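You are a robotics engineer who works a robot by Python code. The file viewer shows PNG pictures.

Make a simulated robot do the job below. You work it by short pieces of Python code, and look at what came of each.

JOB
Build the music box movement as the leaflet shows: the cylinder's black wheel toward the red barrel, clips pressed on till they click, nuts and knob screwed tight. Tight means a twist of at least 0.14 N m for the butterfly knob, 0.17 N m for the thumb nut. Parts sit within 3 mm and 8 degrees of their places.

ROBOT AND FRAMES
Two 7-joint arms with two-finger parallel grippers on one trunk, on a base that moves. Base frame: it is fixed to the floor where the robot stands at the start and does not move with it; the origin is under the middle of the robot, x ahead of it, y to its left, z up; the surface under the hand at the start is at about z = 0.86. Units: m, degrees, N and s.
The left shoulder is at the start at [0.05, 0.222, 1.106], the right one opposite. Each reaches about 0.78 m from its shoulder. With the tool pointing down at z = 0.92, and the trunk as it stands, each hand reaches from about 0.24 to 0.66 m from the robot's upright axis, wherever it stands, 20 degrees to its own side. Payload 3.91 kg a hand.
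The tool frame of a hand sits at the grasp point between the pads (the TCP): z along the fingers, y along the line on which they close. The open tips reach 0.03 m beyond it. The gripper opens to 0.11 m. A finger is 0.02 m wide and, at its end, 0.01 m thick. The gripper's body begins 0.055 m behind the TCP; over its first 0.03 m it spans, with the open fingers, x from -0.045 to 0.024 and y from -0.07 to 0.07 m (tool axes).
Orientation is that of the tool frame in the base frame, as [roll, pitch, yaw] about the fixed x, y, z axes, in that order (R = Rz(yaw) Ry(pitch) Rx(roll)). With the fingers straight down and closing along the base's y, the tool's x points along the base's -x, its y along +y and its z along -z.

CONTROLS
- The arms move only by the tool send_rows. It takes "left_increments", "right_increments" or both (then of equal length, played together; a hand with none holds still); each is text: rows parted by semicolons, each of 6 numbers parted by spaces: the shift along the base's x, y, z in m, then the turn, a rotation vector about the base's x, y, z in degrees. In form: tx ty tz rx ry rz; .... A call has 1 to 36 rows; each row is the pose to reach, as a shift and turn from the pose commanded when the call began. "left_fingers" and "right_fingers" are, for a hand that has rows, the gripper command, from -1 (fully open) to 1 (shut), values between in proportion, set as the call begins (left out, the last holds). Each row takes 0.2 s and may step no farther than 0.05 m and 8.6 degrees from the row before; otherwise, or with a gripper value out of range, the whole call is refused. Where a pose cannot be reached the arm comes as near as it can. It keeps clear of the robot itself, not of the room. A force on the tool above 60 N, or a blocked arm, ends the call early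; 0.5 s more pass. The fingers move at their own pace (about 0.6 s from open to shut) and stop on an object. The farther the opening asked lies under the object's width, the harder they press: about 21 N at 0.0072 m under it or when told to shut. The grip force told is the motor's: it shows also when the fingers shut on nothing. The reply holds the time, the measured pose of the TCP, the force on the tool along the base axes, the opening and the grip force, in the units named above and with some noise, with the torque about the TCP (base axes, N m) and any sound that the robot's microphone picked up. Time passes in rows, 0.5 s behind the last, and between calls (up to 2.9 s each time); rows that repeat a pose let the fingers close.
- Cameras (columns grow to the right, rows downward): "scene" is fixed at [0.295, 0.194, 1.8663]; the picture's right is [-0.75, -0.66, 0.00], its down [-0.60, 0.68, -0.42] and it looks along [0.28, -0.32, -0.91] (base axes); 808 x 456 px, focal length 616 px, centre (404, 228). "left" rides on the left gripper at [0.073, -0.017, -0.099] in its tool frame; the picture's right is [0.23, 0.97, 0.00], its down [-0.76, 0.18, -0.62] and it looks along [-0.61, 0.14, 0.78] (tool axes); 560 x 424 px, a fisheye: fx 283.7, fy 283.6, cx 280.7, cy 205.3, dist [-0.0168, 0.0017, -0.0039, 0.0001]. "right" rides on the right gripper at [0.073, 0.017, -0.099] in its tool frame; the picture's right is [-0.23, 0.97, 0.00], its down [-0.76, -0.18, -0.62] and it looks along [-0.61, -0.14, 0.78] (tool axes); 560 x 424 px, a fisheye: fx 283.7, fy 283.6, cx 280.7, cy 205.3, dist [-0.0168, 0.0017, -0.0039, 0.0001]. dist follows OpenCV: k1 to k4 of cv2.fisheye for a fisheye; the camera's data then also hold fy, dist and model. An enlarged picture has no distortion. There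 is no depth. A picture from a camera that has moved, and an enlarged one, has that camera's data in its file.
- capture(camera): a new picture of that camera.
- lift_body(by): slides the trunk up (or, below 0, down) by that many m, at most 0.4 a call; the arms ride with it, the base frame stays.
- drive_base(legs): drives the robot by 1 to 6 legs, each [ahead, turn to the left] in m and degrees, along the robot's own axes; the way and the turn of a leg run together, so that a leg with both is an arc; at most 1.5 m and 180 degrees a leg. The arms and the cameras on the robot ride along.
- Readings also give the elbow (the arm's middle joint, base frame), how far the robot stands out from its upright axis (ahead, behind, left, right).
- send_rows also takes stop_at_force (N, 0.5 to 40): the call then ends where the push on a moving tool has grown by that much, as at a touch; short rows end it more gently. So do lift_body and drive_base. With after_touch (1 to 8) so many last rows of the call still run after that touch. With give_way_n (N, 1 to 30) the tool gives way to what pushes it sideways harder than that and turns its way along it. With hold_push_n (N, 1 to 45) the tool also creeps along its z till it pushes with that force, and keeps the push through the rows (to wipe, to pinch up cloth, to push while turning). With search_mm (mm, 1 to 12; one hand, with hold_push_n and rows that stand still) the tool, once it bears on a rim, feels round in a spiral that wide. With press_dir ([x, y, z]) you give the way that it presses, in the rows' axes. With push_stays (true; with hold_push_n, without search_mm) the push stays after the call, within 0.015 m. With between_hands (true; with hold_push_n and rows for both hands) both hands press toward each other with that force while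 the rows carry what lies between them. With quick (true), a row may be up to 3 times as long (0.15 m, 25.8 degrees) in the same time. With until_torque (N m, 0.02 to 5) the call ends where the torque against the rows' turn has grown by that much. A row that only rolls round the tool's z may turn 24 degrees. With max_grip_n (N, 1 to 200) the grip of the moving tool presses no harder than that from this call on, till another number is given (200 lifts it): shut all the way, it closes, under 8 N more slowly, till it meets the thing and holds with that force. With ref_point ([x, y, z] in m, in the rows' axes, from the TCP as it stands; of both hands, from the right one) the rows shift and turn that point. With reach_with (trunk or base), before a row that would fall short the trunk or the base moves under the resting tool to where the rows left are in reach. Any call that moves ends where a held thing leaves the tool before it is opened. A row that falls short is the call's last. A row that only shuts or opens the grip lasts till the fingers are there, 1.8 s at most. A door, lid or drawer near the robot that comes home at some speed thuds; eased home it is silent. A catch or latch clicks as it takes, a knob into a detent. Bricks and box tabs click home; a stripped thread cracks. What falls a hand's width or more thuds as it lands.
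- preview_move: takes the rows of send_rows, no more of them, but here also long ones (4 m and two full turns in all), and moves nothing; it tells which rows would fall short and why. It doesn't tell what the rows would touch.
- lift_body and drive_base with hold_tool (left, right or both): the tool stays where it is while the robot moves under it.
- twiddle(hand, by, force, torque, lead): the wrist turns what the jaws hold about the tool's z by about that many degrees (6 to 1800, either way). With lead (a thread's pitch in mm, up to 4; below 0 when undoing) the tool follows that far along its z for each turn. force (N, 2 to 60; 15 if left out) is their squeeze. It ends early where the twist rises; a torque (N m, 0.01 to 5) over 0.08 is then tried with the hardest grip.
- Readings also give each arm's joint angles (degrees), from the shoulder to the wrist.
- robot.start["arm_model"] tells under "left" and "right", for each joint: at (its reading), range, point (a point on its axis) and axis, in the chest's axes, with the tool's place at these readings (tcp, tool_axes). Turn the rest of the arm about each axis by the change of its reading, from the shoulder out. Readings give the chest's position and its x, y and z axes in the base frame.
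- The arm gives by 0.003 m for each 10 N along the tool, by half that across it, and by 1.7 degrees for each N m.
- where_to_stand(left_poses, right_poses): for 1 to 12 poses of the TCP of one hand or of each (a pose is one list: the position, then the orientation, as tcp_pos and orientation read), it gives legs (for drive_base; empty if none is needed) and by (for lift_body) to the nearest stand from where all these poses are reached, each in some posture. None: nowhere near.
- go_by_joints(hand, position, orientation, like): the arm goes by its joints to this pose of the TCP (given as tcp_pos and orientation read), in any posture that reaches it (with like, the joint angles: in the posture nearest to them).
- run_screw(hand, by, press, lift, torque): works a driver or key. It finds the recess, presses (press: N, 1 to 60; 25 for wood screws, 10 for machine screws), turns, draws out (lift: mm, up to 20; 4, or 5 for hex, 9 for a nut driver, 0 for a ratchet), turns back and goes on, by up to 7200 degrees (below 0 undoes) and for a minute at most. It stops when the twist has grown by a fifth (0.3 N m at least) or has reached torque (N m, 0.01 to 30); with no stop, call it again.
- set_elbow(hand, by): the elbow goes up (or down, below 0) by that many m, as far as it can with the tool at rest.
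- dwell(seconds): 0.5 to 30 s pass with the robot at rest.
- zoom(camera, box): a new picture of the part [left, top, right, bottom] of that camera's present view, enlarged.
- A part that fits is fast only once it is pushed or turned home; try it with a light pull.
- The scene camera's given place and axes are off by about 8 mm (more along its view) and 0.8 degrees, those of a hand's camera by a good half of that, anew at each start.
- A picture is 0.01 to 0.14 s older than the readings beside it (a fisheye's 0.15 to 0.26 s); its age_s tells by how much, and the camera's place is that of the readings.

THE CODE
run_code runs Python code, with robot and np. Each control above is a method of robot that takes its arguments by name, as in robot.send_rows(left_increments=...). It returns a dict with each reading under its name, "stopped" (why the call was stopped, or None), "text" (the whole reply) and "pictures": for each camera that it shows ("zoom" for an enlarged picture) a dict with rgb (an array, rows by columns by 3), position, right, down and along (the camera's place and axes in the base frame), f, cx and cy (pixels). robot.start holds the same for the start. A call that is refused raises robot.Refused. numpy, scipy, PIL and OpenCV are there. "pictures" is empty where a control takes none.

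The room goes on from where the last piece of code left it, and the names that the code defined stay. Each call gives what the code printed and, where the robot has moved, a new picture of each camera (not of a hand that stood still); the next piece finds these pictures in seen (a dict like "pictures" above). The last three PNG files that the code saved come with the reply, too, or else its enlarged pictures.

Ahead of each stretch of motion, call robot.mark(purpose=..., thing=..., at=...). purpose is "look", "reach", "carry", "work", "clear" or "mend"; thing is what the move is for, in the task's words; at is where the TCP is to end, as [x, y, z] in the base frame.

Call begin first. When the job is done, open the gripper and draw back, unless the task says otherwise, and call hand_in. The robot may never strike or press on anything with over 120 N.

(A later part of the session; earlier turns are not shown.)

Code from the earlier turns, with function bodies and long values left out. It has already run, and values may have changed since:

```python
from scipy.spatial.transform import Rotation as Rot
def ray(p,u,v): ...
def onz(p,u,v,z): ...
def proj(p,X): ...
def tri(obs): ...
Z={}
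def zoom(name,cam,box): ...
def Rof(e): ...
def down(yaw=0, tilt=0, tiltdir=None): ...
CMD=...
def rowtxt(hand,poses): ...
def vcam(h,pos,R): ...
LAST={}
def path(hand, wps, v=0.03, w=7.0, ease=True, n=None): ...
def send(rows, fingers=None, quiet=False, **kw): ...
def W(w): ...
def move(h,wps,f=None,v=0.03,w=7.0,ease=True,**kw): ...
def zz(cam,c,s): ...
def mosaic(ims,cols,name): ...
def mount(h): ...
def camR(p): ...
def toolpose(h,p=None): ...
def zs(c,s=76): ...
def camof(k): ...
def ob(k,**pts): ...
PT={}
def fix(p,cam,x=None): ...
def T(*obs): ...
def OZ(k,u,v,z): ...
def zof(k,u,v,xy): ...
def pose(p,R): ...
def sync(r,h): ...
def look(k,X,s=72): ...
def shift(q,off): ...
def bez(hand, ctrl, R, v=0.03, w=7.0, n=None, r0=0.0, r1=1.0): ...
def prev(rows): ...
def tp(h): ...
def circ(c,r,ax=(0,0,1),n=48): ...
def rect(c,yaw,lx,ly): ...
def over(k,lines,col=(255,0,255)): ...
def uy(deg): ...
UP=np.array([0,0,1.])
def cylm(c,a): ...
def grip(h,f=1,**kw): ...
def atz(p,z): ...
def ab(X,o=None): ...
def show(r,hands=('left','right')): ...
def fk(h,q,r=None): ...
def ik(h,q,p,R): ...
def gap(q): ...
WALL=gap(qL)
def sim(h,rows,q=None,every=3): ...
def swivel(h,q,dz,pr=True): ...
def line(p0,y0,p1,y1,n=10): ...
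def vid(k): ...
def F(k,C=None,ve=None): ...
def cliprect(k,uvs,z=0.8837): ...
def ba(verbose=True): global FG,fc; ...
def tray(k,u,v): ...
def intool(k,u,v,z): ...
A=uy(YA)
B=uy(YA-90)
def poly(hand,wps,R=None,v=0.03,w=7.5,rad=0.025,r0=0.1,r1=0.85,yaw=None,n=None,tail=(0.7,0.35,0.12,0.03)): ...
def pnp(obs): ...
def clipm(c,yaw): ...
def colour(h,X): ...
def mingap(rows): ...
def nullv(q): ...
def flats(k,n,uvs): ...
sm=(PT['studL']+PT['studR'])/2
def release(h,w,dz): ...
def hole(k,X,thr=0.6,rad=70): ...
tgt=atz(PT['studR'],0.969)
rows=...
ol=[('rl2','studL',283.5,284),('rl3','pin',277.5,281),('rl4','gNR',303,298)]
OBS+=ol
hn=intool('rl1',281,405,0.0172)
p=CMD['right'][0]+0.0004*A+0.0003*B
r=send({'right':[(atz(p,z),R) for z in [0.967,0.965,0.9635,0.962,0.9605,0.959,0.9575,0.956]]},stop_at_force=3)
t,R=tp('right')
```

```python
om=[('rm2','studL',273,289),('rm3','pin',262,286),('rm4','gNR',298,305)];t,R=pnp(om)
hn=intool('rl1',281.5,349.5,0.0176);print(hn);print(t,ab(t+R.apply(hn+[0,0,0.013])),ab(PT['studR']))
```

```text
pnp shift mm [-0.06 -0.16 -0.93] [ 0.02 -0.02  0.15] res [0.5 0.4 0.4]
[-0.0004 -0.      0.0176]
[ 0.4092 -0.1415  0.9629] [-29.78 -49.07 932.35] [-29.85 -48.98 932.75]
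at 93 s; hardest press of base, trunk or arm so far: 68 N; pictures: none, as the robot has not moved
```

```python
def turnrows(h,deg,step=20,lead=0.0):
    p,R=CMD[h];n=int(np.ceil(abs(deg)/step))+1;w=np.ones(n);w[[0,-1]]=0.5;s=np.cumsum(w)/w.sum()
    return [(p-UP*lead*deg*x/360,R*Rot.from_euler('z',deg*x,degrees=True)) for x in s]
CMD['right']=[t,R]
robot.mark(purpose='work',thing='thumb nut',at=list(atz(t,0.953)))
r=send({'right':turnrows('right',295)},hold_push_n=4,until_torque=0.12);t,R=tp('right');print(ab(t))
mosaic([look('rl1',PT['studR']+0.005*UP,80),look('rn2',PT['studL'],60),look('rn3',PT['pin'],50),look('rn4',PT['gNR'],56)],2,'a.png')
```

```text
t 96.9 stopped: None | L elbow [0.4034, 0.3491, 1.1776] wall gap 0.049 | R elbow [0.3318, -0.421, 1.1401] gap 0.203 chest z 1.1087
  right pos [0.4089, -0.1411, 0.957] ori [-179.9, -0.1, -80.0] F [-1.2, -0.7, 5.2] T [-0.02, 0.06, 0.03] w 0.0233 g 21.3 q [96.1, 38.6, -88.5, 122.1, -83.2, 92.0, 158.5]
  > right joints allow a turn about the tool's z of: [10.0, -330.0]
  > hardest press of base, trunk or arm so far: 68 N
  > stops so far: 2
right true [ 0.4105 -0.1428  0.956 ] yaw,ry,rx [99.92 -0.16 -0.13] cmd err mm [0. 0. 0.] [0. 0. 0.]
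[-31.19 -47.92 956.05]
rl1 f 1928.1 {'studR': (280.7, 249.8)}
rn2 f 2089.0 {'gNL': (434.8, 557.8), 'pin': (294.5, 505.1), 'studL': (284.1, 277.6)}
rn3 f 2089.0 {'gNL': (420.7, 326.0), 'pin': (280.4, 273.3), 'studL': (270.0, 45.8)}
rn4 f 1845.2 {'gNR': (264.1, 306.6)}
at 97 s; hardest press of base, trunk or arm so far: 68 N; pictures: scene, right, a.png
```

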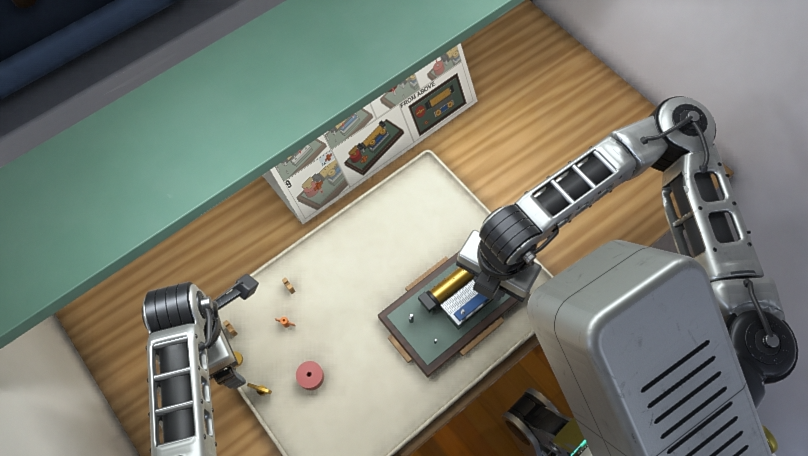

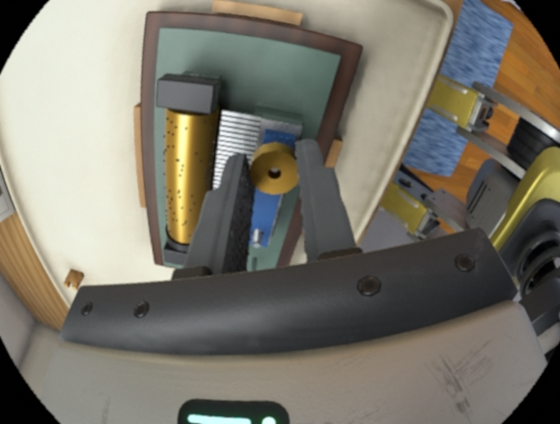

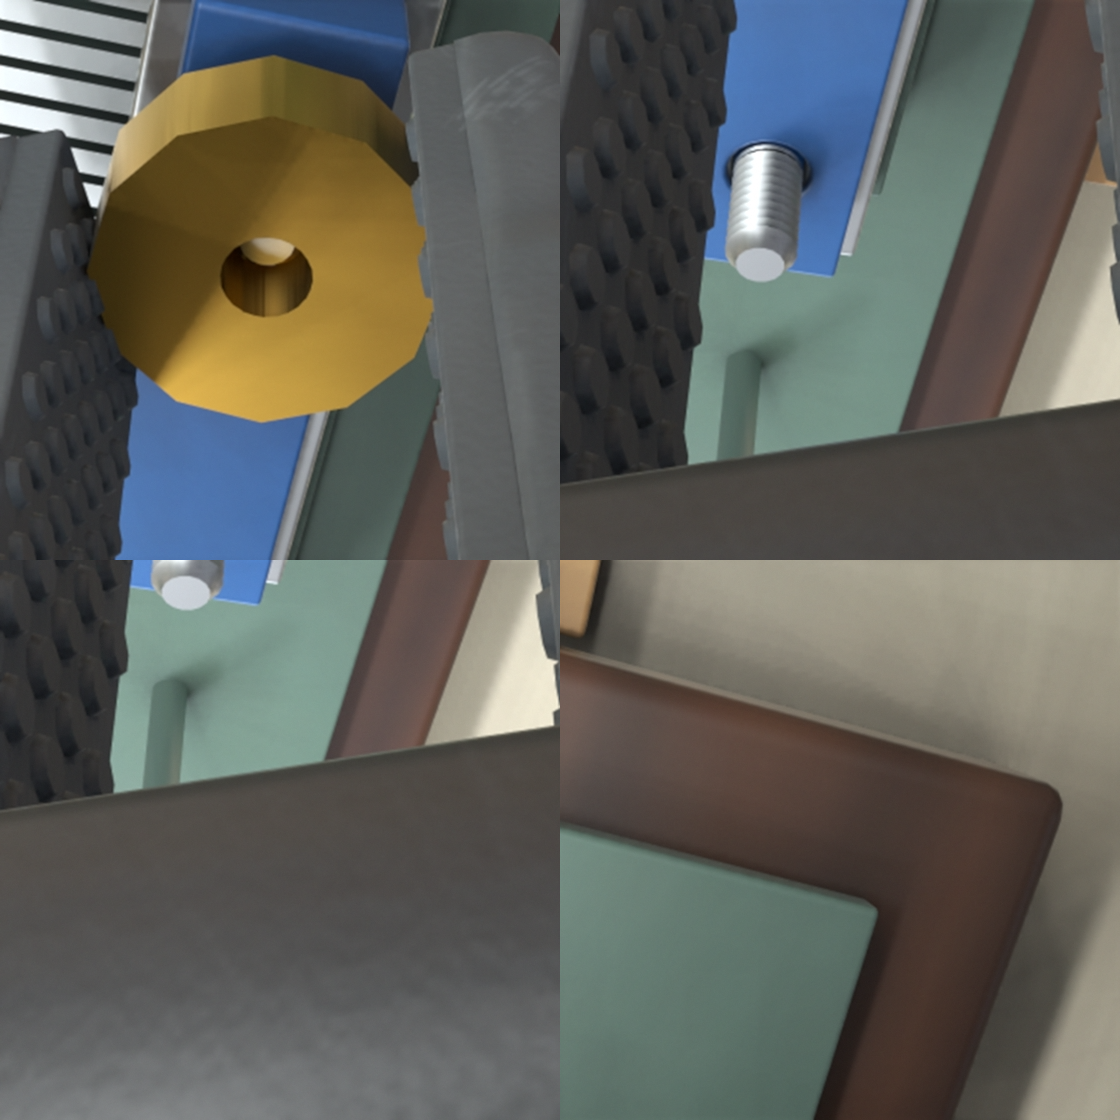

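```python
r=robot.twiddle(hand='right',by=1800,lead=1.0,torque=0.25);show(r,['right']);sync(r,'right');t,R=tp('right');print(ab(t))
mosaic([look('rl1',PT['studR'],100),look('rn2',PT['studL'],60)],2,'a.png');mosaic([look('sM',sm,80)],1,'b.png')
```

```text
t 140.7 stopped: the twist at the wrist rose to the torque asked for | L elbow [0.4034, 0.3491, 1.1776] wall gap 0.049 | R elbow [0.3385, -0.4083, 1.06] gap 0.216 chest z 1.1087
  right pos [0.41, -0.1413, 0.9566] ori [-179.8, -0.3, 90.1] F [-0.4, -0.1, -0.2] T [0.01, 0.02, 0.01] w 0.0374 g 0.1 q [77.9, 35.8, -69.0, 122.1, -91.0, 106.7, -10.8]
  > hardest press of base, trunk or arm so far: 68 N
  > stops so far: 2
  > fingers rolled: 904.0
  > strokes: 8
  > stopped: the twist at the wrist rose to the torque asked for
right true [ 0.4096 -0.1405  0.9548] yaw,ry,rx [-90.09   0.03   0.26] cmd err mm [0. 0. 0.] [0. 0. 0.]
[-29.04 -49.23 954.78]
rl1 f 1520.5 {'gNR': (132.4, 507.4), 'studR': (279.5, 289.2)}
rn2 f 1868.1 {'studL': (287.4, 304.2)}
sM f 3506.6 {'arbor': (36.4, 313.9), 'fLf': (108.3, 222.1), 'fLn': (141.9, 260.5), 'fRn': (448.1, 16.0), 'gNR': (663.2, 157.1), 'pin': (174.7, 455.4), 'studL': (329.2, 288.4), 'studR': (478.5, 166.6)}
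at 141 s; hardest press of base, trunk or arm so far: 68 N; pictures: scene, right, a.png, b.png
```

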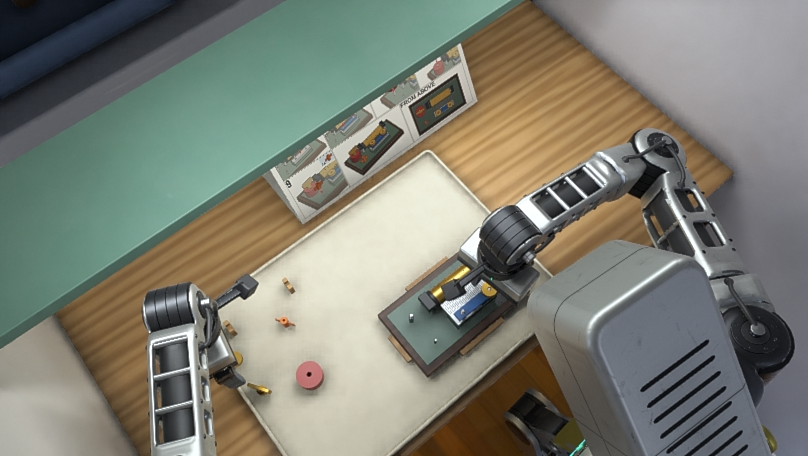

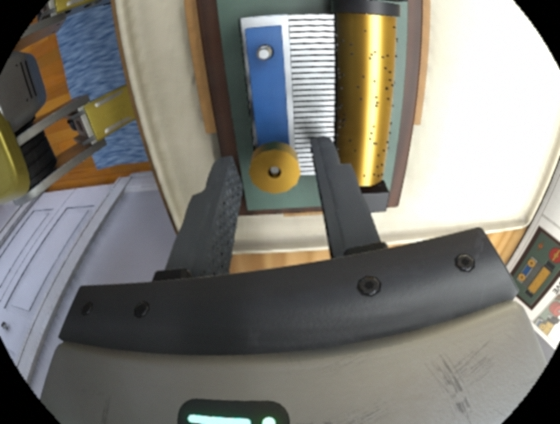

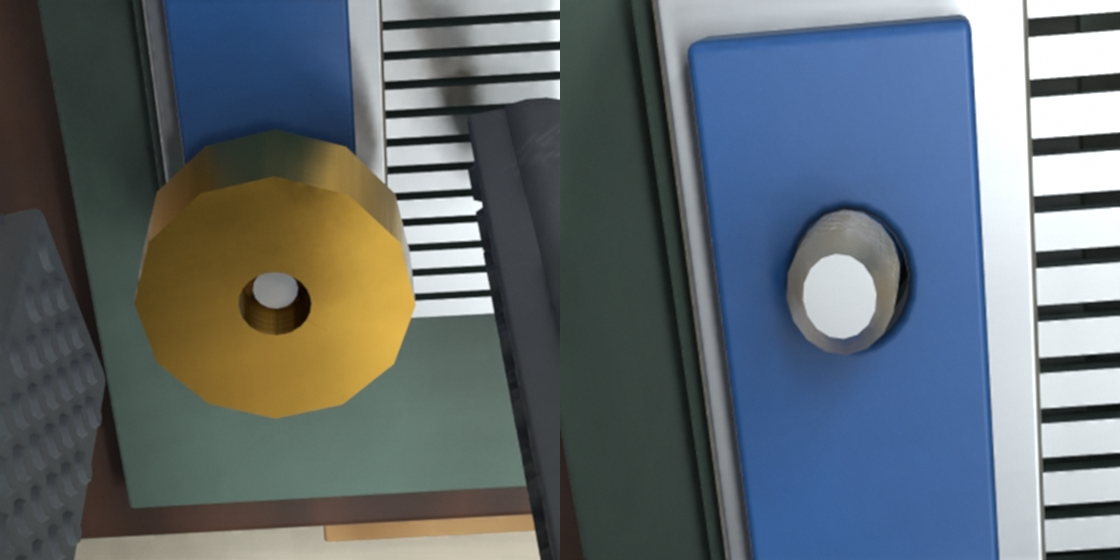

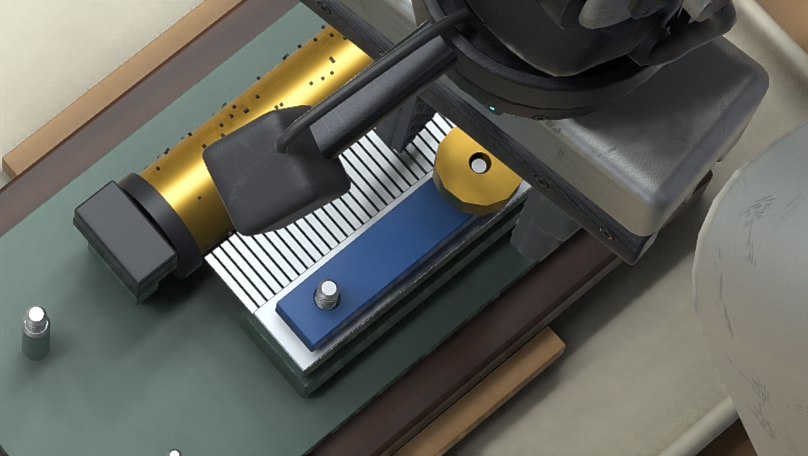

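```python
oo=[('rl1','studR',275.5,290),('rn2','studL',279.5,296),('rl1','gNR',130,507)];t,R=pnp(oo);CMD['right']=[t,R]
o,d=tray('rl1',275,303);o=t+R.apply(o);d=R.apply(d);s=((PT['studR'][:2]-o[:2])@d[:2])/(d[:2]@d[:2]);print('nut top',o+s*d, 'nut height',PT['nut1'][2]-0.8698)
o,d=tray('rn2',130,42);o=t+R.apply(o);d=R.apply(d);o2,d2=ray(F('sM'),309,343);s=np.linalg.lstsq(np.c_[d,-d2],o2-o,rcond=None)[0];print('bar top',o+s[0]*d,o2+s[1]*d2)
OBS=[o for o in OBS if o[0] not in ('rl1','rn2')]
mosaic([look('lg1',PT['nut2'],80),look('lg2',PT['barrel'],60)],2,'a.png')
```

```text
pnp shift mm [ 0.24 -0.49 -0.68] [-0.05  0.04 -0.03] res [0.5 0.2 0.4]
nut top [ 0.4096 -0.1413  0.9352] nut height 0.013487883503749076
bar top [ 0.4131 -0.0736  0.9242] [ 0.4139 -0.0728  0.924 ]
lg1 f 1779.6 {'nut2': (282.0, 297.1)}
lg2 f 1045.4 {'barrel': (225.9, 333.9)}
at 141 s; hardest press of base, trunk or arm so far: 68 N; pictures: a.png
```

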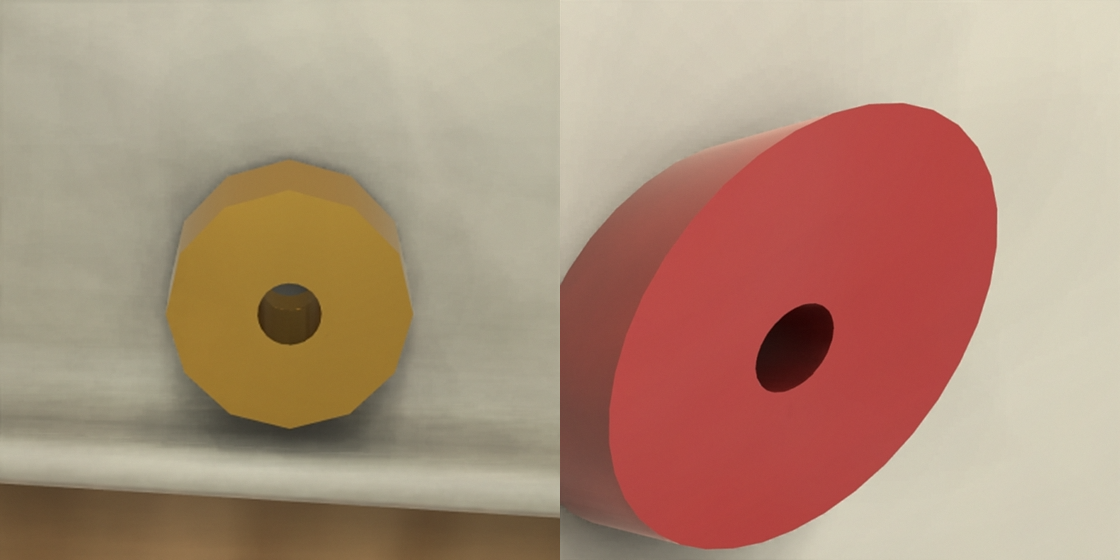

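```python
og=[('lg1','nut2',289.5,314),('lg2','barrel',234.5,347.5)];t,R=pnp(og);print(t,CMD['left'][0]);OBS+=og;CMD['left']=[t,R]
d=intool('lg1',412,314,0.077)-intool('lg1',167,312,0.077);va=np.degrees(np.arctan2(*R.apply(d)[[1,0]]));print('vertex',va%30);y2=(va+15)%30+60;print(y2)
g2=atz(PT['nut2'],0.9003)
rows={'right':poly('right',[atz(CMD['right'][0],1.02),[0.45,-0.34,1.03]],down(-90),rad=0.04)}
rows['left']=[tuple(CMD['left'])]*3+poly('left',[g2],down(y2),v=0.015)
assert mingap(rows['left'])>0.025;sim('right',rows['right']);prev(rows)
robot.mark(purpose='reach',thing='thumb nut',at=list(g2))
r=send(rows,{'left':W(0.038)});print('gap',WALL-gap(r['left_joint angles']));tp('left')
mosaic([look('lg3',PT['nut2'],80),look('lg4',PT['barrel'],60),look('lg5',[0.588,0.2,0.893],100)],3,'a.png')
```

```text
pnp shift mm [ 0.63 -1.3  -1.35] [ 0.   -0.01  0.03] res [0.1 0.1]
[0.6498 0.2055 0.9608] [0.6489 0.2053 0.96  ]
vertex 24.23867562245502
69.23867562245502
min wall gap 0.036 q min [ 102.   36. -115.   69.  -75.   77.  -76.] max [ 107.   36. -113.   70.  -72.   84.  -74.]
2 [ 0.411 -0.147  1.008] [ 84.  35. -64. 120. -83. 111. -10.] elbow [ 0.345 -0.407  1.09 ] 
5 [ 0.427 -0.225  1.024] [ 83.  48. -60. 118. -82. 114. -24.] elbow [ 0.3   -0.456  1.094] 
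8 [ 0.443 -0.307  1.028] [ 82.  58. -58. 111. -84. 115. -42.] elbow [ 0.255 -0.488  1.096] 
11 [ 0.45  -0.339  1.03 ] [ 82.  61. -58. 108. -86. 115. -49.] elbow [ 0.241 -0.495  1.097] 
12 [ 0.45 -0.34  1.03] [ 82.  61. -58. 108. -86. 115. -49.] elbow [ 0.24  -0.496  1.097] 
every row is in reach
t 143.6 stopped: None | L elbow [0.4059, 0.3509, 1.149] wall gap 0.047 | R elbow [0.2281, -0.5005, 1.1244] gap 0.108 chest z 1.1086
  right pos [0.4494, -0.3406, 1.0305] ori [-179.9, -0.1, 90.2] F [-0.4, -0.6, 0.0] T [-0.02, 0.0, -0.02] w 0.0374 g 0.0 q [94.9, 64.1, -74.1, 107.4, -81.3, 108.6, -50.1]
  left pos [0.6489, 0.2057, 0.8995] ori [-179.9, 0.1, -110.9] F [-0.5, 0.0, 0.5] T [-0.02, 0.01, -0.01] w 0.0383 g 0.0 q [101.2, 36.0, -114.2, 69.4, -75.1, 77.0, -76.0]
  > left joints allow a turn about the tool's z of: [90.0, -250.0]
  > right joints allow a turn about the tool's z of: [220.0, -120.0]
  > hardest press of base, trunk or arm so far: 68 N
  > stops so far: 2
gap 0.03673588237388864
left true [0.6494 0.205  0.9009] yaw,ry,rx [69.16 -0.03 -0.04] cmd err mm [ 0.53 -0.27  0.55] [-0.04 -0.03 -0.08]
lg3 f 1931.2 {'nut2': (282.5, 286.4)}
lg4 f 360.6 {'barrel': (252.5, 462.1), 'combF': (447.5, 464.3)}
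lg5 f 1152.8 {}
at 144 s; hardest press of base, trunk or arm so far: 68 N; pictures: scene, right, left, a.png
```

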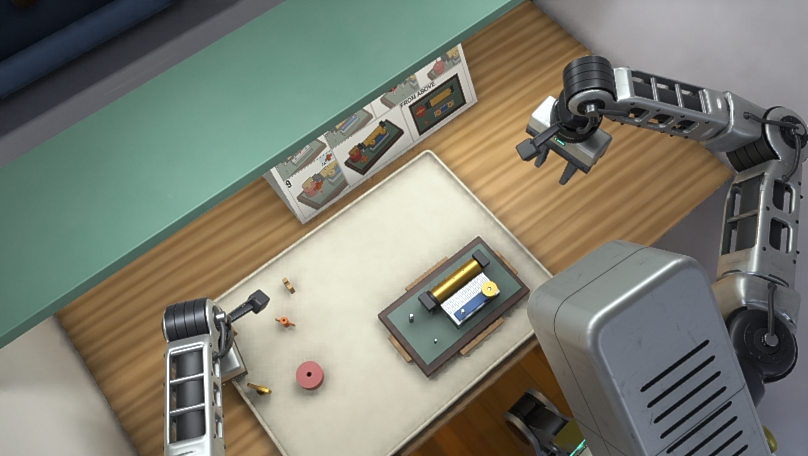

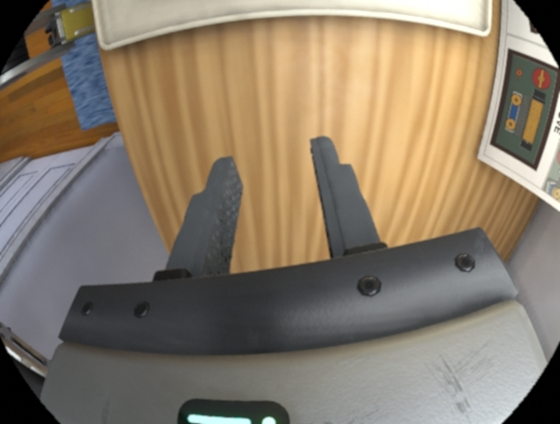

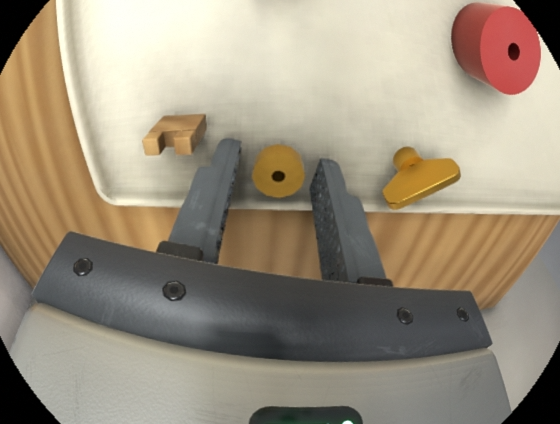

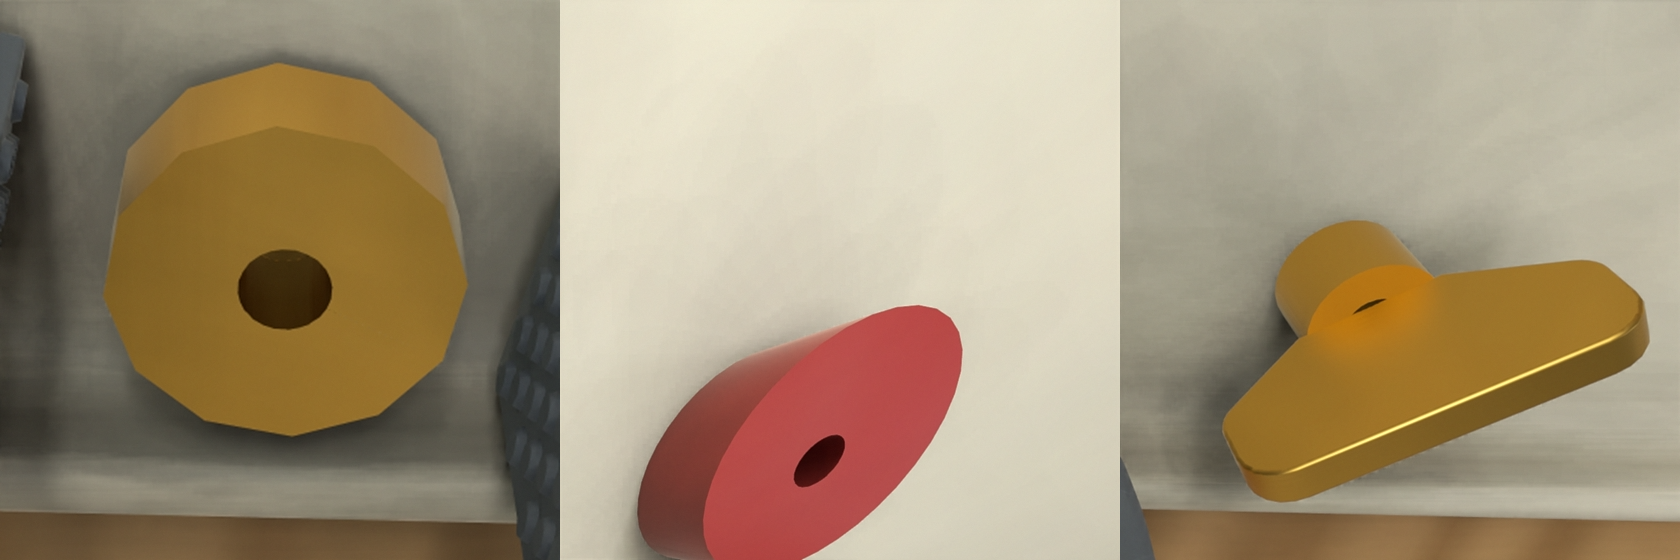

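```python
og=[('lg3','nut2',285,289.5),('lg4','barrel',259.5,461)];t,R=pnp(og);hn=intool('lg3',285,289.5,t[2]-PT['nut2'][2]);print(t,CMD['left'][0],hn);OBS+=og
assert abs(hn[0])<0.0008
r=grip('left');assert 0.02<r['left_width']<0.026
CMD['left'][0]=(t+CMD['left'][0])/2
tgt=atz(PT['studL'],0.968);p=CMD['left'][0]
rows={'left':poly('left',[p+[0,-0.002,0.035],[0.615,0.14,0.985],atz(tgt,0.982),tgt],down(150),r0=0.1,r1=0.85,rad=0.04,tail=(0.8,0.6,0.4,0.2,0.08,0.03))}
assert mingap(rows['left'])>0.025;prev(rows)
robot.mark(purpose='carry',thing='thumb nut',at=list(atz(tgt,0.961)))
r=send(rows);t,R=tp('left');print(ab(t),ab(PT['studL']))
mosaic([look('lh1',PT['studL']+0.005*UP,80),look('lh2',PT['gNL'],56),look('lh3',PT['pin'],50),look('lh4',PT['arbor'],56),look('lh5',PT['gNR'],56),look('lh6',PT['studR'],70)],3,'a.png')
```

```text
pnp shift mm [ 0.23  0.26 -0.93] [ 0.03 -0.03  0.07] res [0.2 0.2]
[0.6496 0.2053 0.8999] [0.6489 0.2053 0.9003] [0.0003 0.0007 0.0166]
t 144.2 stopped: None | L elbow [0.4059, 0.3509, 1.149] wall gap 0.047 | R elbow [0.2275, -0.4994, 1.1261] gap 0.109 chest z 1.1086
  left pos [0.649, 0.2057, 0.8994] ori [-179.8, 0.1, -110.9] F [0.3, -0.3, 0.0] T [-0.01, 0.03, -0.02] w 0.0237 g 21.1 q [101.2, 36.0, -114.2, 69.4, -75.1, 77.0, -76.0]
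  > left joints allow a turn about the tool's z of: [90.0, -250.0]
  > hardest press of base, trunk or arm so far: 68 N
  > stops so far: 2
min wall gap 0.037 q min [ 102.    2. -114.   70.  -75.   68.  -76.] max [ 122.   36. -111.  100.  -59.   83.   60.]
every row is in reach
t 148.5 stopped: None | L elbow [0.4019, 0.185, 1.2564] wall gap 0.211 | R elbow [0.229, -0.4979, 1.1276] gap 0.110 chest z 1.1095
  left pos [0.4182, -0.0868, 0.9671] ori [-179.9, 0.2, -30.2] F [-0.4, -0.4, -1.2] T [0.0, -0.02, 0.03] w 0.0237 g 21.6 q [121.3, 2.2, -111.8, 99.5, -59.8, 67.9, 59.9]
  > left joints allow a turn about the tool's z of: [240.0, -150.0]
  > hardest press of base, trunk or arm so far: 68 N
  > stops so far: 2
left true [ 0.419  -0.0861  0.9678] yaw,ry,rx [149.88   0.14   0.29] cmd err mm [ 0.42  0.08 -0.21] [ 0.29  0.14 -0.12]
[ 26.14 -48.64 967.79] [ 25.99 -49.05 932.7 ]
lh1 f 1906.7 {'studL': (281.2, 254.6)}
lh2 f 2089.0 {'gNL': (298.6, 292.6), 'pin': (504.4, 166.8)}
lh3 f 2089.0 {'gNL': (81.9, 417.8), 'pin': (287.7, 292.0)}
lh4 f 1733.3 {'arbor': (313.8, 310.6)}
lh5 f 1836.7 {'gNR': (255.6, 300.2)}
lh6 f 1817.3 {'studR': (254.9, 300.9)}
at 149 s; hardest press of base, trunk or arm so far: 68 N; pictures: scene, left, a.png
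```

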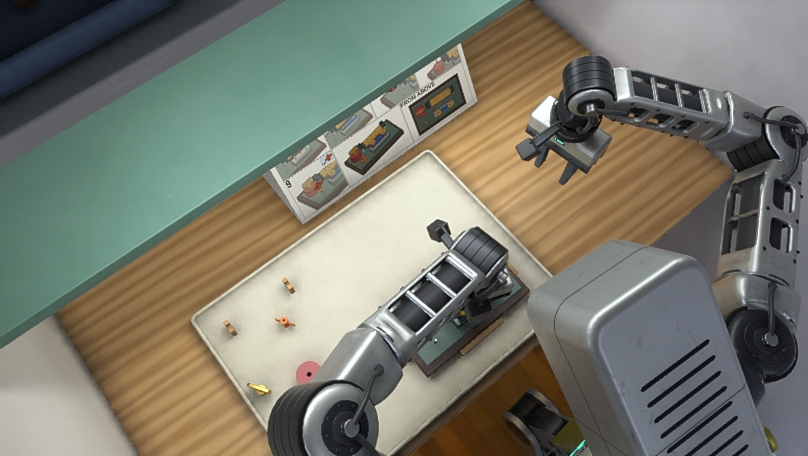

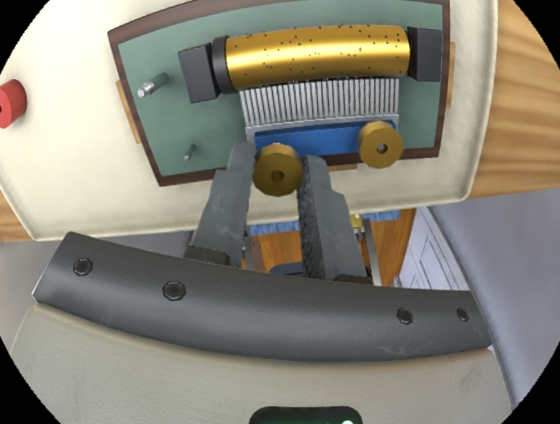

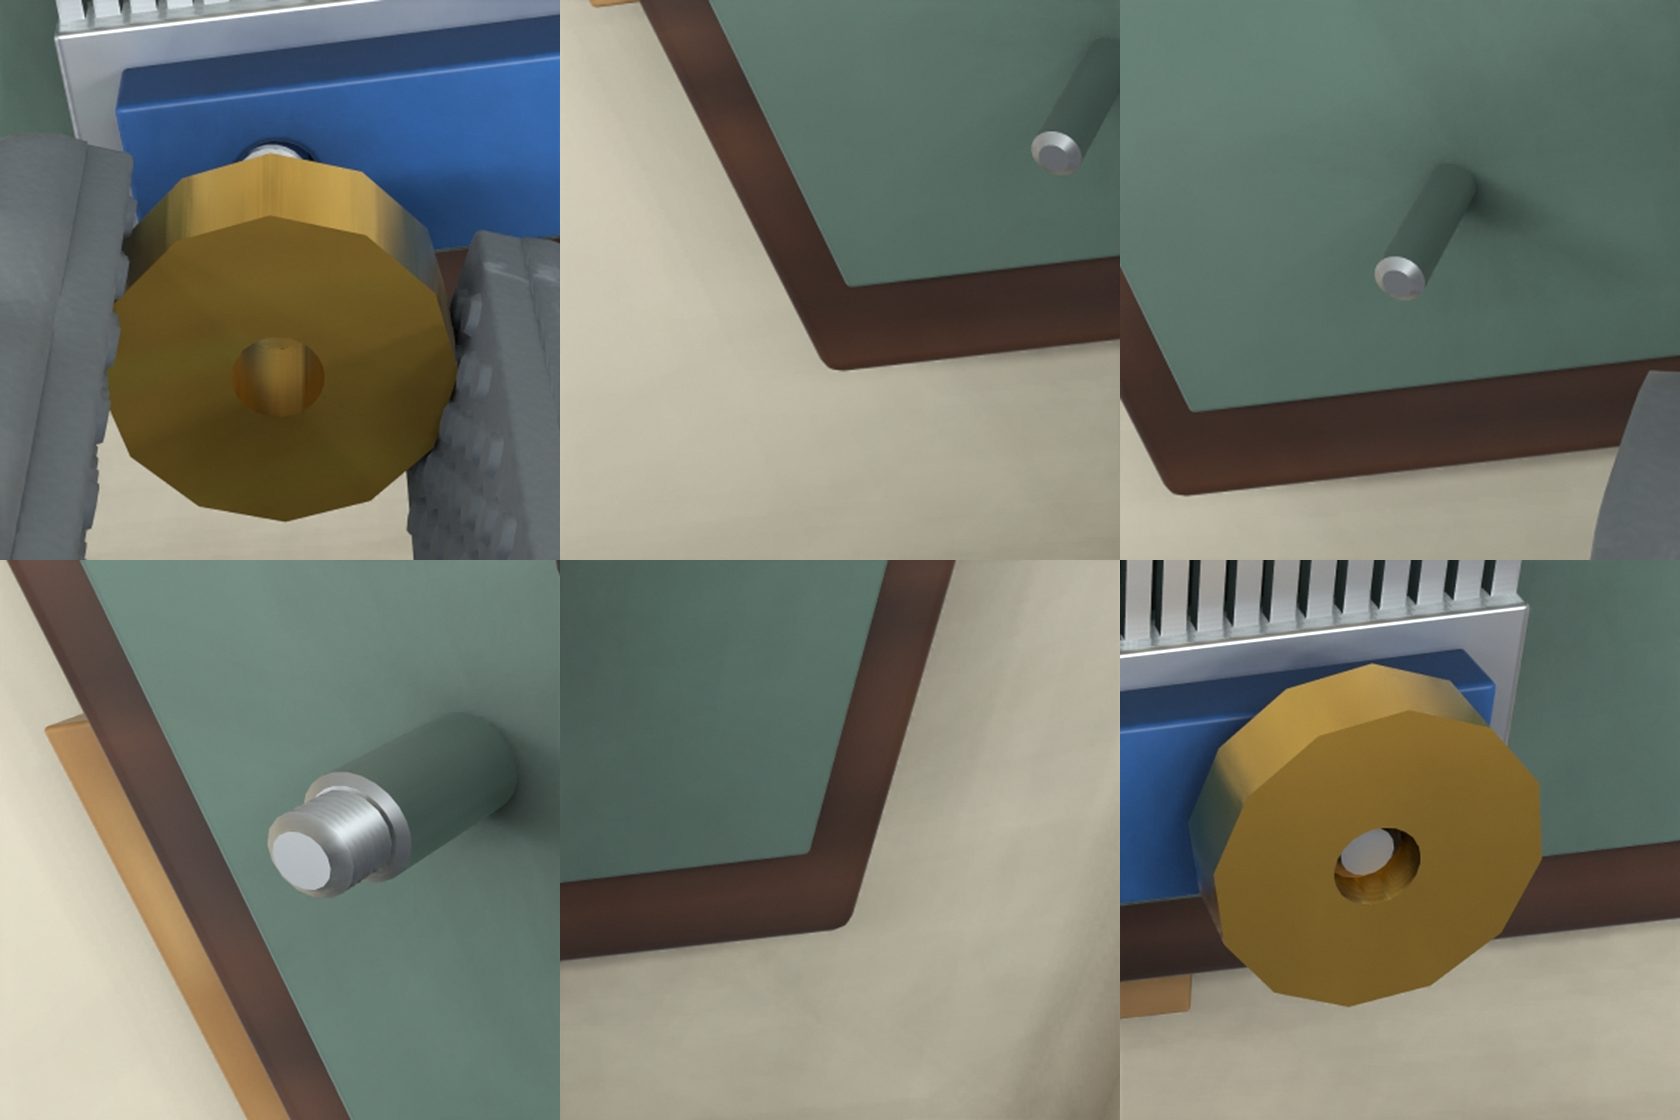

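```python
oh=[('lh2','gNL',288,287),('lh3','pin',278,281),('lh4','arbor',301.5,300.5),('lh5','gNR',249,293),('lh6','studR',247.5,291)];OBS+=oh;ba(False)
t,R=pnp(oh);hn=intool('lh1',278.5,377.5,0.0168);print(hn);X=t+R.apply(hn+[0,0,0.013]);print(ab(X),ab(PT['studL']),ab(CMD['left'][0]))
e=PT['studL']-X;e[2]=0;assert np.linalg.norm(e)<0.002
p=CMD['left'][0]+0.7*e;R=Rot.from_rotvec(0.5*(CMD['left'][1]*R.inv()).as_rotvec())*CMD['left'][1]
r=send({'left':[(atz(p,z),R) for z in [0.9665,0.965,0.9635,0.962,0.9605,0.959,0.9575,0.956]]},stop_at_force=3);t,R=tp('left');print(ab(t))
mosaic([look('li1',PT['studL']+0.005*UP,80),look('li3',PT['pin'],50),look('li4',PT['arbor'],56),look('li6',PT['studR'],70)],2,'a.png')
```

```text
scene [ 5.8  -9.99  0.73] [-0.58 -0.32 -0.03] sd [2.24 2.26 1.45]
left [ 0.85 -0.04  4.85] [ 0.09  0.38 -0.18] sd [0.22 0.69 0.86]
right [2.32 1.47 4.23] [0.21 0.19 0.2 ] sd [0.22 0.68 0.85]
FG [0.0096 0.0556 0.027 ] rms 0.61 worst [(('lfa', 'fLn'), 1.9), (('sD', 'fRn'), 1.8), (('lT', 'fRn'), 1.4), (('sD', 'fRf'), 1.4), (('r1', 'fRn'), 1.3)]
dists [55.9, 55.97, 55.84, 116.18, 14.53]
pnp shift mm [-0.97 -0.43  0.46] [-0.06  0.01 -0.01] res [0.4 0.5 0.2 0.1 0.1]
[0.0004 0.0001 0.0168]
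[ 25.37 -49.23 938.45] [ 26.04 -49.01 932.97] [ 25.99 -49.   968.  ]
t 151.0 stopped: stopped in row 8 (left hand): the force on the tool changed by as much as was asked; the commanded pose now lies on the row's line, as far along as the tool got | L elbow [0.4032, 0.1816, 1.2544] wall gap 0.214 | R elbow [0.229, -0.4979, 1.1276] gap 0.110 chest z 1.1095
  left pos [0.4177, -0.0856, 0.9556] ori [179.9, -0.3, -30.4] F [-0.4, 0.0, 0.3] T [-0.02, 0.03, 0.0] w 0.0237 g 20.6 q [120.5, 2.0, -112.8, 100.4, -61.4, 66.0, 60.8]
  > left joints allow a turn about the tool's z of: [240.0, -150.0]
  > hardest press of base, trunk or arm so far: 68 N
  > stops so far: 2
  > stopped in row 8 (left hand): the force on the tool changed by as much as was asked; the commanded pose now lies on the row's line, as far along as the tool got
left true [ 0.4177 -0.087   0.9569] yaw,ry,rx [149.89  -0.29  -0.19] cmd err mm [0. 0. 0.] [0. 0. 0.]
[ 25.11 -49.71 956.87]
li1 f 1925.0 {'studL': (281.6, 246.6)}
li3 f 2089.0 {'gNL': (83.8, 418.2), 'pin': (293.5, 290.5)}
li4 f 1661.4 {'arbor': (309.7, 309.6)}
li6 f 1820.0 {'studR': (256.4, 297.8)}
at 151 s; hardest press of base, trunk or arm so far: 68 N; pictures: scene, left, a.png
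```

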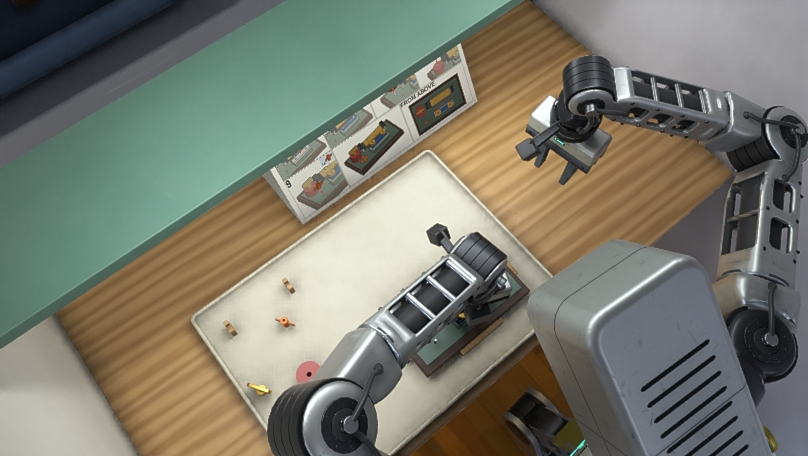

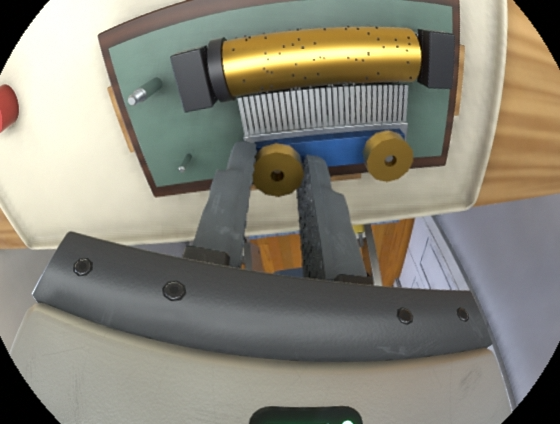

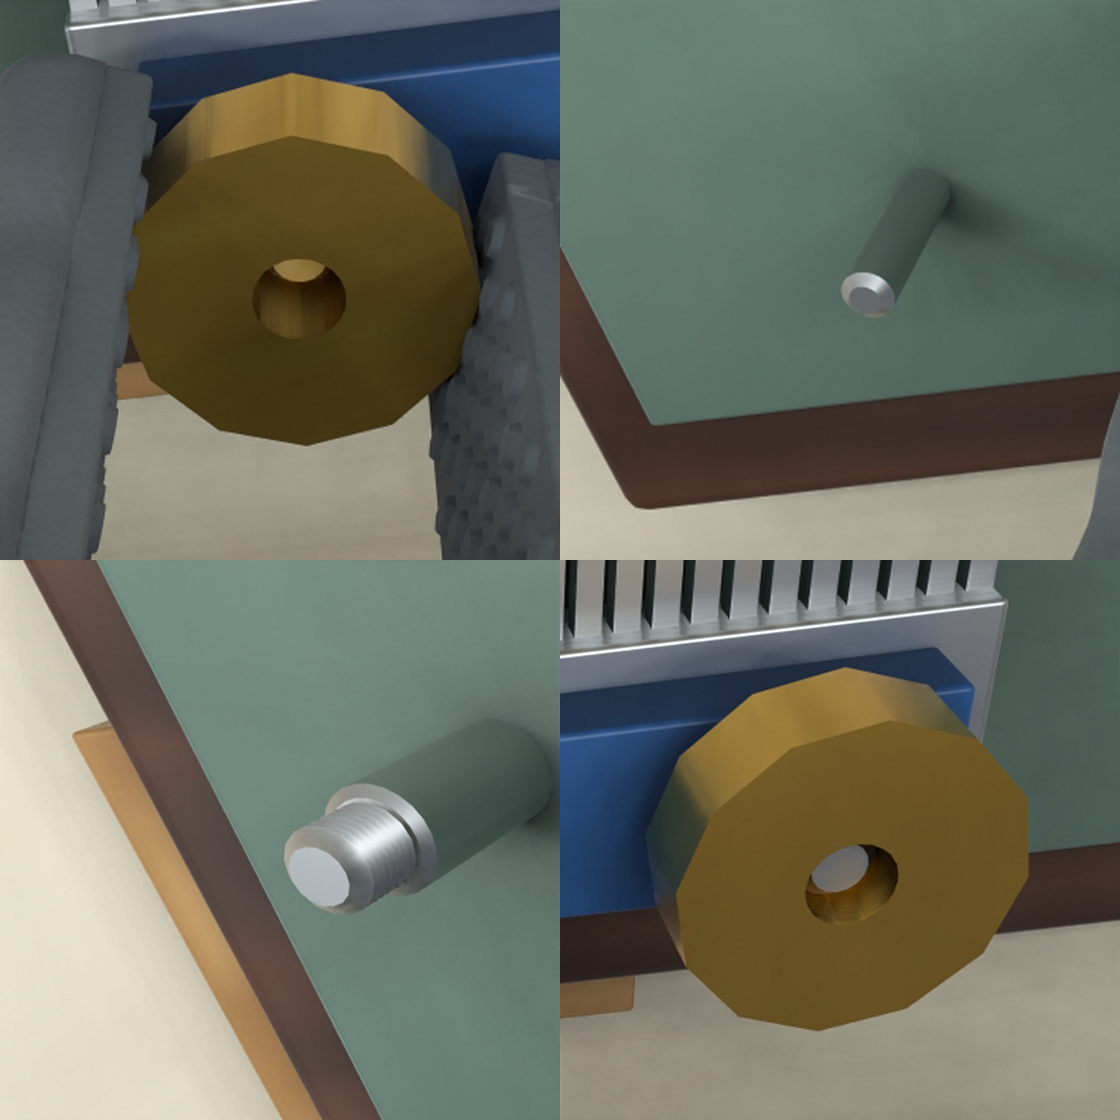

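```python
t,R=pnp([('li3','pin',305,300.5),('li4','arbor',319.5,316.5),('li6','studR',280,306)]);print(t);CMD['left']=[t,R]
robot.mark(purpose='work',thing='thumb nut',at=list(atz(t,0.953)))
r=send({'left':turnrows('left',220)},hold_push_n=4,until_torque=0.12)
if r['stopped'] is None:
    r=robot.twiddle(hand='left',by=1800,lead=1.0,torque=0.25);show(r,['left']);sync(r,'left');t,R=tp('left');print(ab(t))
mosaic([look('lj1',PT['studL'],90),look('lj3',PT['pin'],50),look('lj4',PT['arbor'],56),look('lj6',PT['studR'],70)],2,'a.png');mosaic([look('sM',PT['barrel']+[0.04,0.01,0],110)],1,'b.png')
```

```text
pnp shift mm [ 0.42  1.23 -1.31] [-0.02 -0.   -0.03] res [0.2 0.2 0.2]
[ 0.4181 -0.0857  0.9556]
t 153.8 stopped: None | L elbow [0.4399, 0.2019, 1.1593] wall gap 0.188 | R elbow [0.229, -0.4979, 1.1276] gap 0.110 chest z 1.1096
  left pos [0.4189, -0.0862, 0.9539] ori [179.8, 0.8, 109.9] F [3.9, -3.4, 3.9] T [-0.17, 0.08, 0.03] w 0.0237 g 20.9 q [99.9, 6.9, -92.9, 100.6, -81.1, 85.9, -151.9]
  > left joints allow a turn about the tool's z of: [20.0, -360.0]
  > hardest press of base, trunk or arm so far: 68 N
  > stops so far: 2
t 198.0 stopped: the twist at the wrist rose to the torque asked for | L elbow [0.444, 0.2067, 1.122] wall gap 0.183 | R elbow [0.229, -0.4979, 1.1276] gap 0.110 chest z 1.1095
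  left pos [0.4173, -0.0854, 0.9531] ori [-179.1, 0.5, -171.2] F [-0.2, -0.5, 0.5] T [0.01, 0.0, 0.01] w 0.0377 g 0.2 q [92.3, 7.0, -86.1, 101.0, -87.6, 93.0, -72.0]
  > hardest press of base, trunk or arm so far: 68 N
  > stops so far: 2
  > fingers rolled: 875.0
  > strokes: 8
  > stopped: the twist at the wrist rose to the torque asked for
left true [ 0.4182 -0.0848  0.9523] yaw,ry,rx [ 8.88 -0.56 -0.78] cmd err mm [0. 0. 0.] [0. 0. 0.]
[ 27.33 -49.61 952.32]
lj1 f 1703.9 {'studL': (280.5, 289.9)}
lj3 f 2089.0 {'pin': (275.1, 284.6)}
lj4 f 2089.0 {'arbor': (271.6, 273.5), 'nut1': (282.9, 515.9)}
lj6 f 1661.4 {'studR': (306.6, 307.8)}
sM f 2553.6 {'barrel': (498.0, 278.7), 'fan': (393.2, 55.0), 'nut1': (666.0, 19.0), 'nut2': (186.8, 215.0), 'combF': (607.1, 415.5), 'combN': (754.1, 432.0)}
at 198 s; hardest press of base, trunk or arm so far: 68 N; pictures: scene, left, a.png, b.png
```

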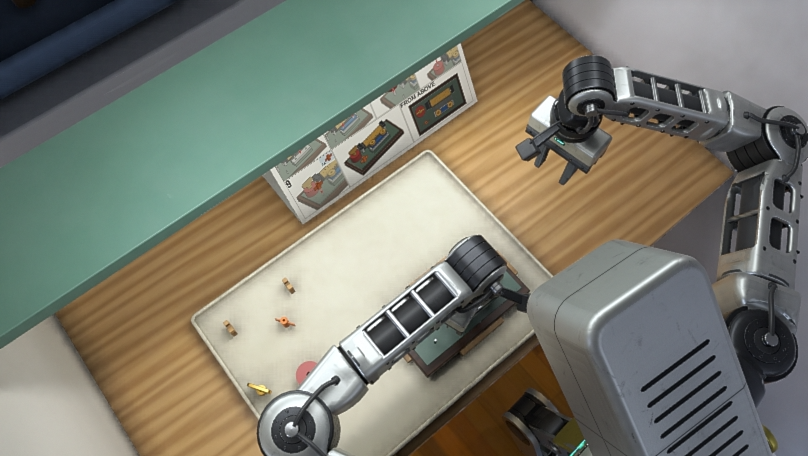

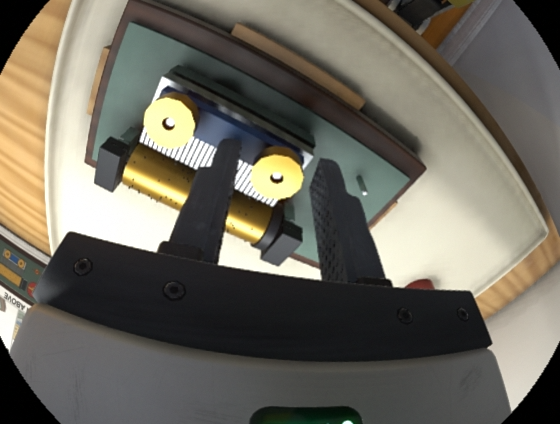

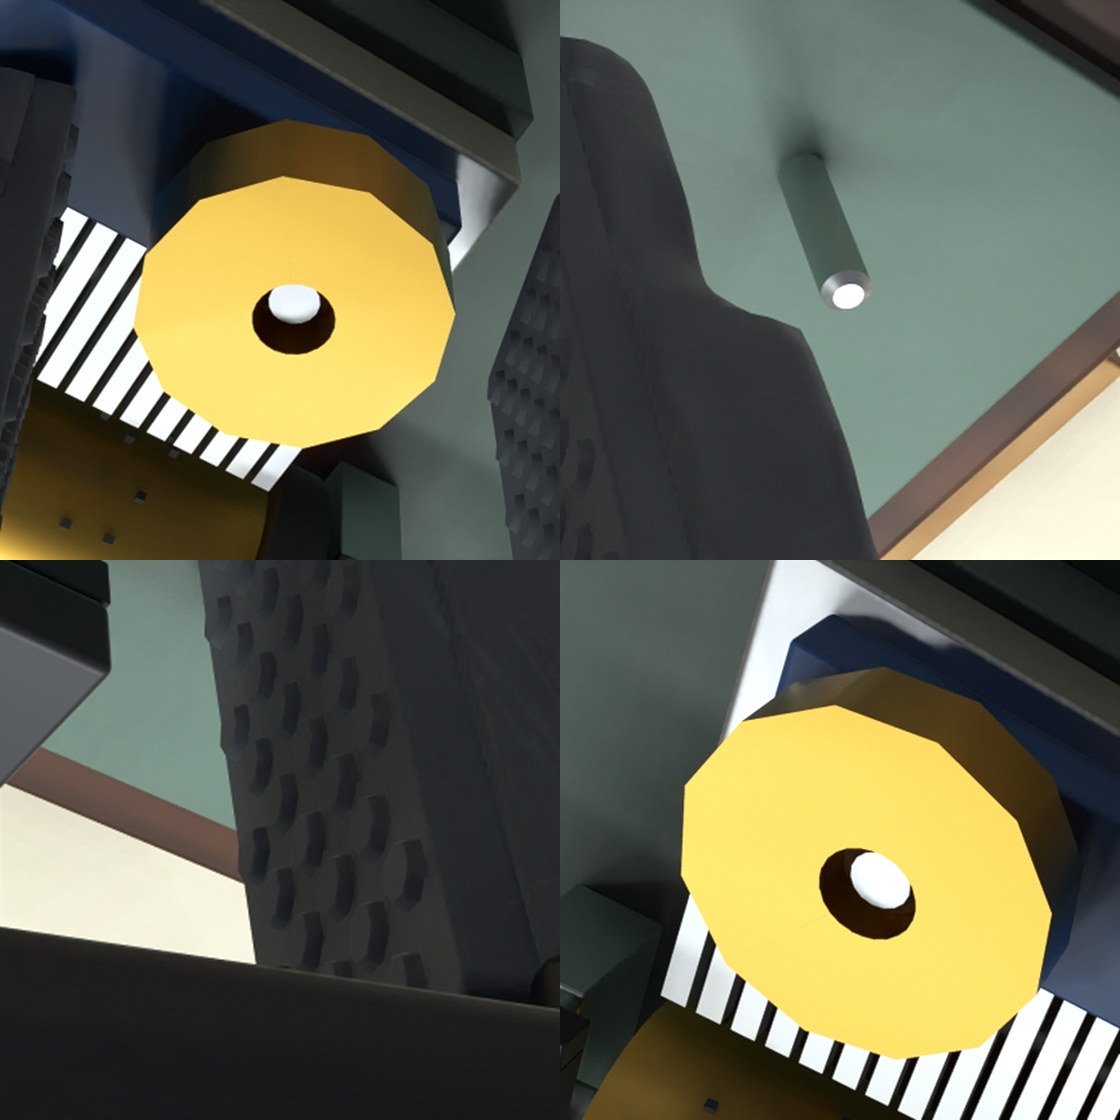

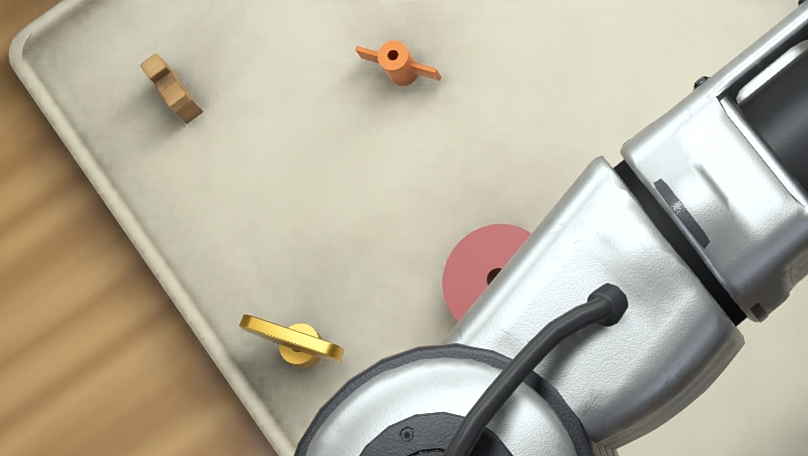

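```python
oj=[('lj1','studL',294.5,302),('lj3','pin',288,296),('lj6','studR',320,319)];t,R=pnp(oj);CMD['left']=[t,R]
for k,n,u,v in [('lj1','studL',293.5,318.5),('lj6','studR',307.5,333.5)]:
    o,d=tray(k,u,v);o=t+R.apply(o);d=R.apply(d);s=((PT[n][:2]-o[:2])@d[:2])/(d[:2]@d[:2]);print('nut top',o+s*d)
e1=T(('sB',1058-808,311),('lf5',158,496),('la4',153,371),('lg5',148,486));e2=T(('sB',1187-808,355),('lf5',490,350),('la4',422,474),('lg5',513,340))
print(e1,e2);kt=(e1[0]+e2[0])/2;d=e1[0]-e2[0];yk=np.degrees(np.arctan2(d[1],d[0]));print(kt,yk,np.linalg.norm(d))
def knobm(c,y,top=0.9075):
    u=uy(y);w=uy(y+90);c=atz(c,0)
    return [circ(c+UP*0.8703,0.008),circ(c+UP*0.8835,0.008),rect(c+UP*top,y,0.040,0.006)]
mosaic([over(k,knobm(kt,yk)) for k in ['lf5','la4','lg5']],3,'a.png');mosaic([over('sB',knobm(kt,yk))],1,'b.png')
for nm,p,y in [('barrel',atz(PT['barrel'],0.905),95),('knob',atz(kt,0.918),yk+180)]:
    q=np.array(LAST['r']['left_joint angles'])
    for pp,RR in line(t,9,p,y,30): q=ik('left',q,pp,RR)
    print(nm);swivel('left',q,0.08)
```

```text
pnp shift mm [-0.15 -1.21 -0.72] [0.01 0.   0.03] res [0.4 0.2 0.2]
nut top [ 0.4185 -0.0861  0.9354]
nut top [ 0.4096 -0.1413  0.9355]
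(array([0.5971, 0.2179, 0.899 ]), [0.58, 0.94, 0.33, 0.41]) (array([0.5631, 0.2034, 0.8977]), [1.52, 2.13, 1.54, 0.9])
[0.5801 0.2107 0.8983] 23.081623012243018 0.036981483618011415
barrel
[ 87.  45. -89. 102. -92.  89. -23.] [0.387 0.388 1.1  ] gap 0.015
[ 92.  45. -95. 102. -90.  86. -23.] [0.387 0.388 1.115] gap 0.013
[  96.   44. -100.  102.  -87.   83.  -23.] [0.387 0.386 1.129] gap 0.012
[ 100.   44. -106.  102.  -85.   80.  -23.] [0.387 0.384 1.144] gap 0.011
[ 104.   43. -111.  102.  -82.   77.  -23.] [0.387 0.38  1.159] gap 0.013
[ 108.   41. -117.  102.  -79.   73.  -24.] [0.387 0.375 1.174] gap 0.015
end [ 110.   41. -119.  102.  -78.   72.  -24.] [0.387 0.373 1.182] gap 0.017
knob
[ 90.  50. -90.  92. -90.  90.  70.] [0.37  0.409 1.108] gap -0.003
[ 94.  50. -95.  92. -88.  87.  70.] [0.37  0.408 1.121] gap -0.005
[  98.   50. -101.   92.  -85.   85.   70.] [0.37  0.407 1.134] gap -0.006
[ 102.   49. -107.   92.  -83.   82.   70.] [0.37  0.405 1.147] gap -0.007
[ 106.   48. -113.   92.  -80.   79.   69.] [0.37  0.402 1.16 ] gap -0.006
[ 109.   47. -118.   92.  -77.   76.   69.] [0.37  0.398 1.173] gap -0.004
[ 113.   45. -124.   92.  -74.   73.   68.] [0.371 0.393 1.186] gap -0.001
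end [ 114.   45. -125.   92.  -73.   72.   68.] [0.371 0.392 1.189] gap 0.000
at 198 s; hardest press of base, trunk or arm so far: 68 N; pictures: a.png, b.png
```

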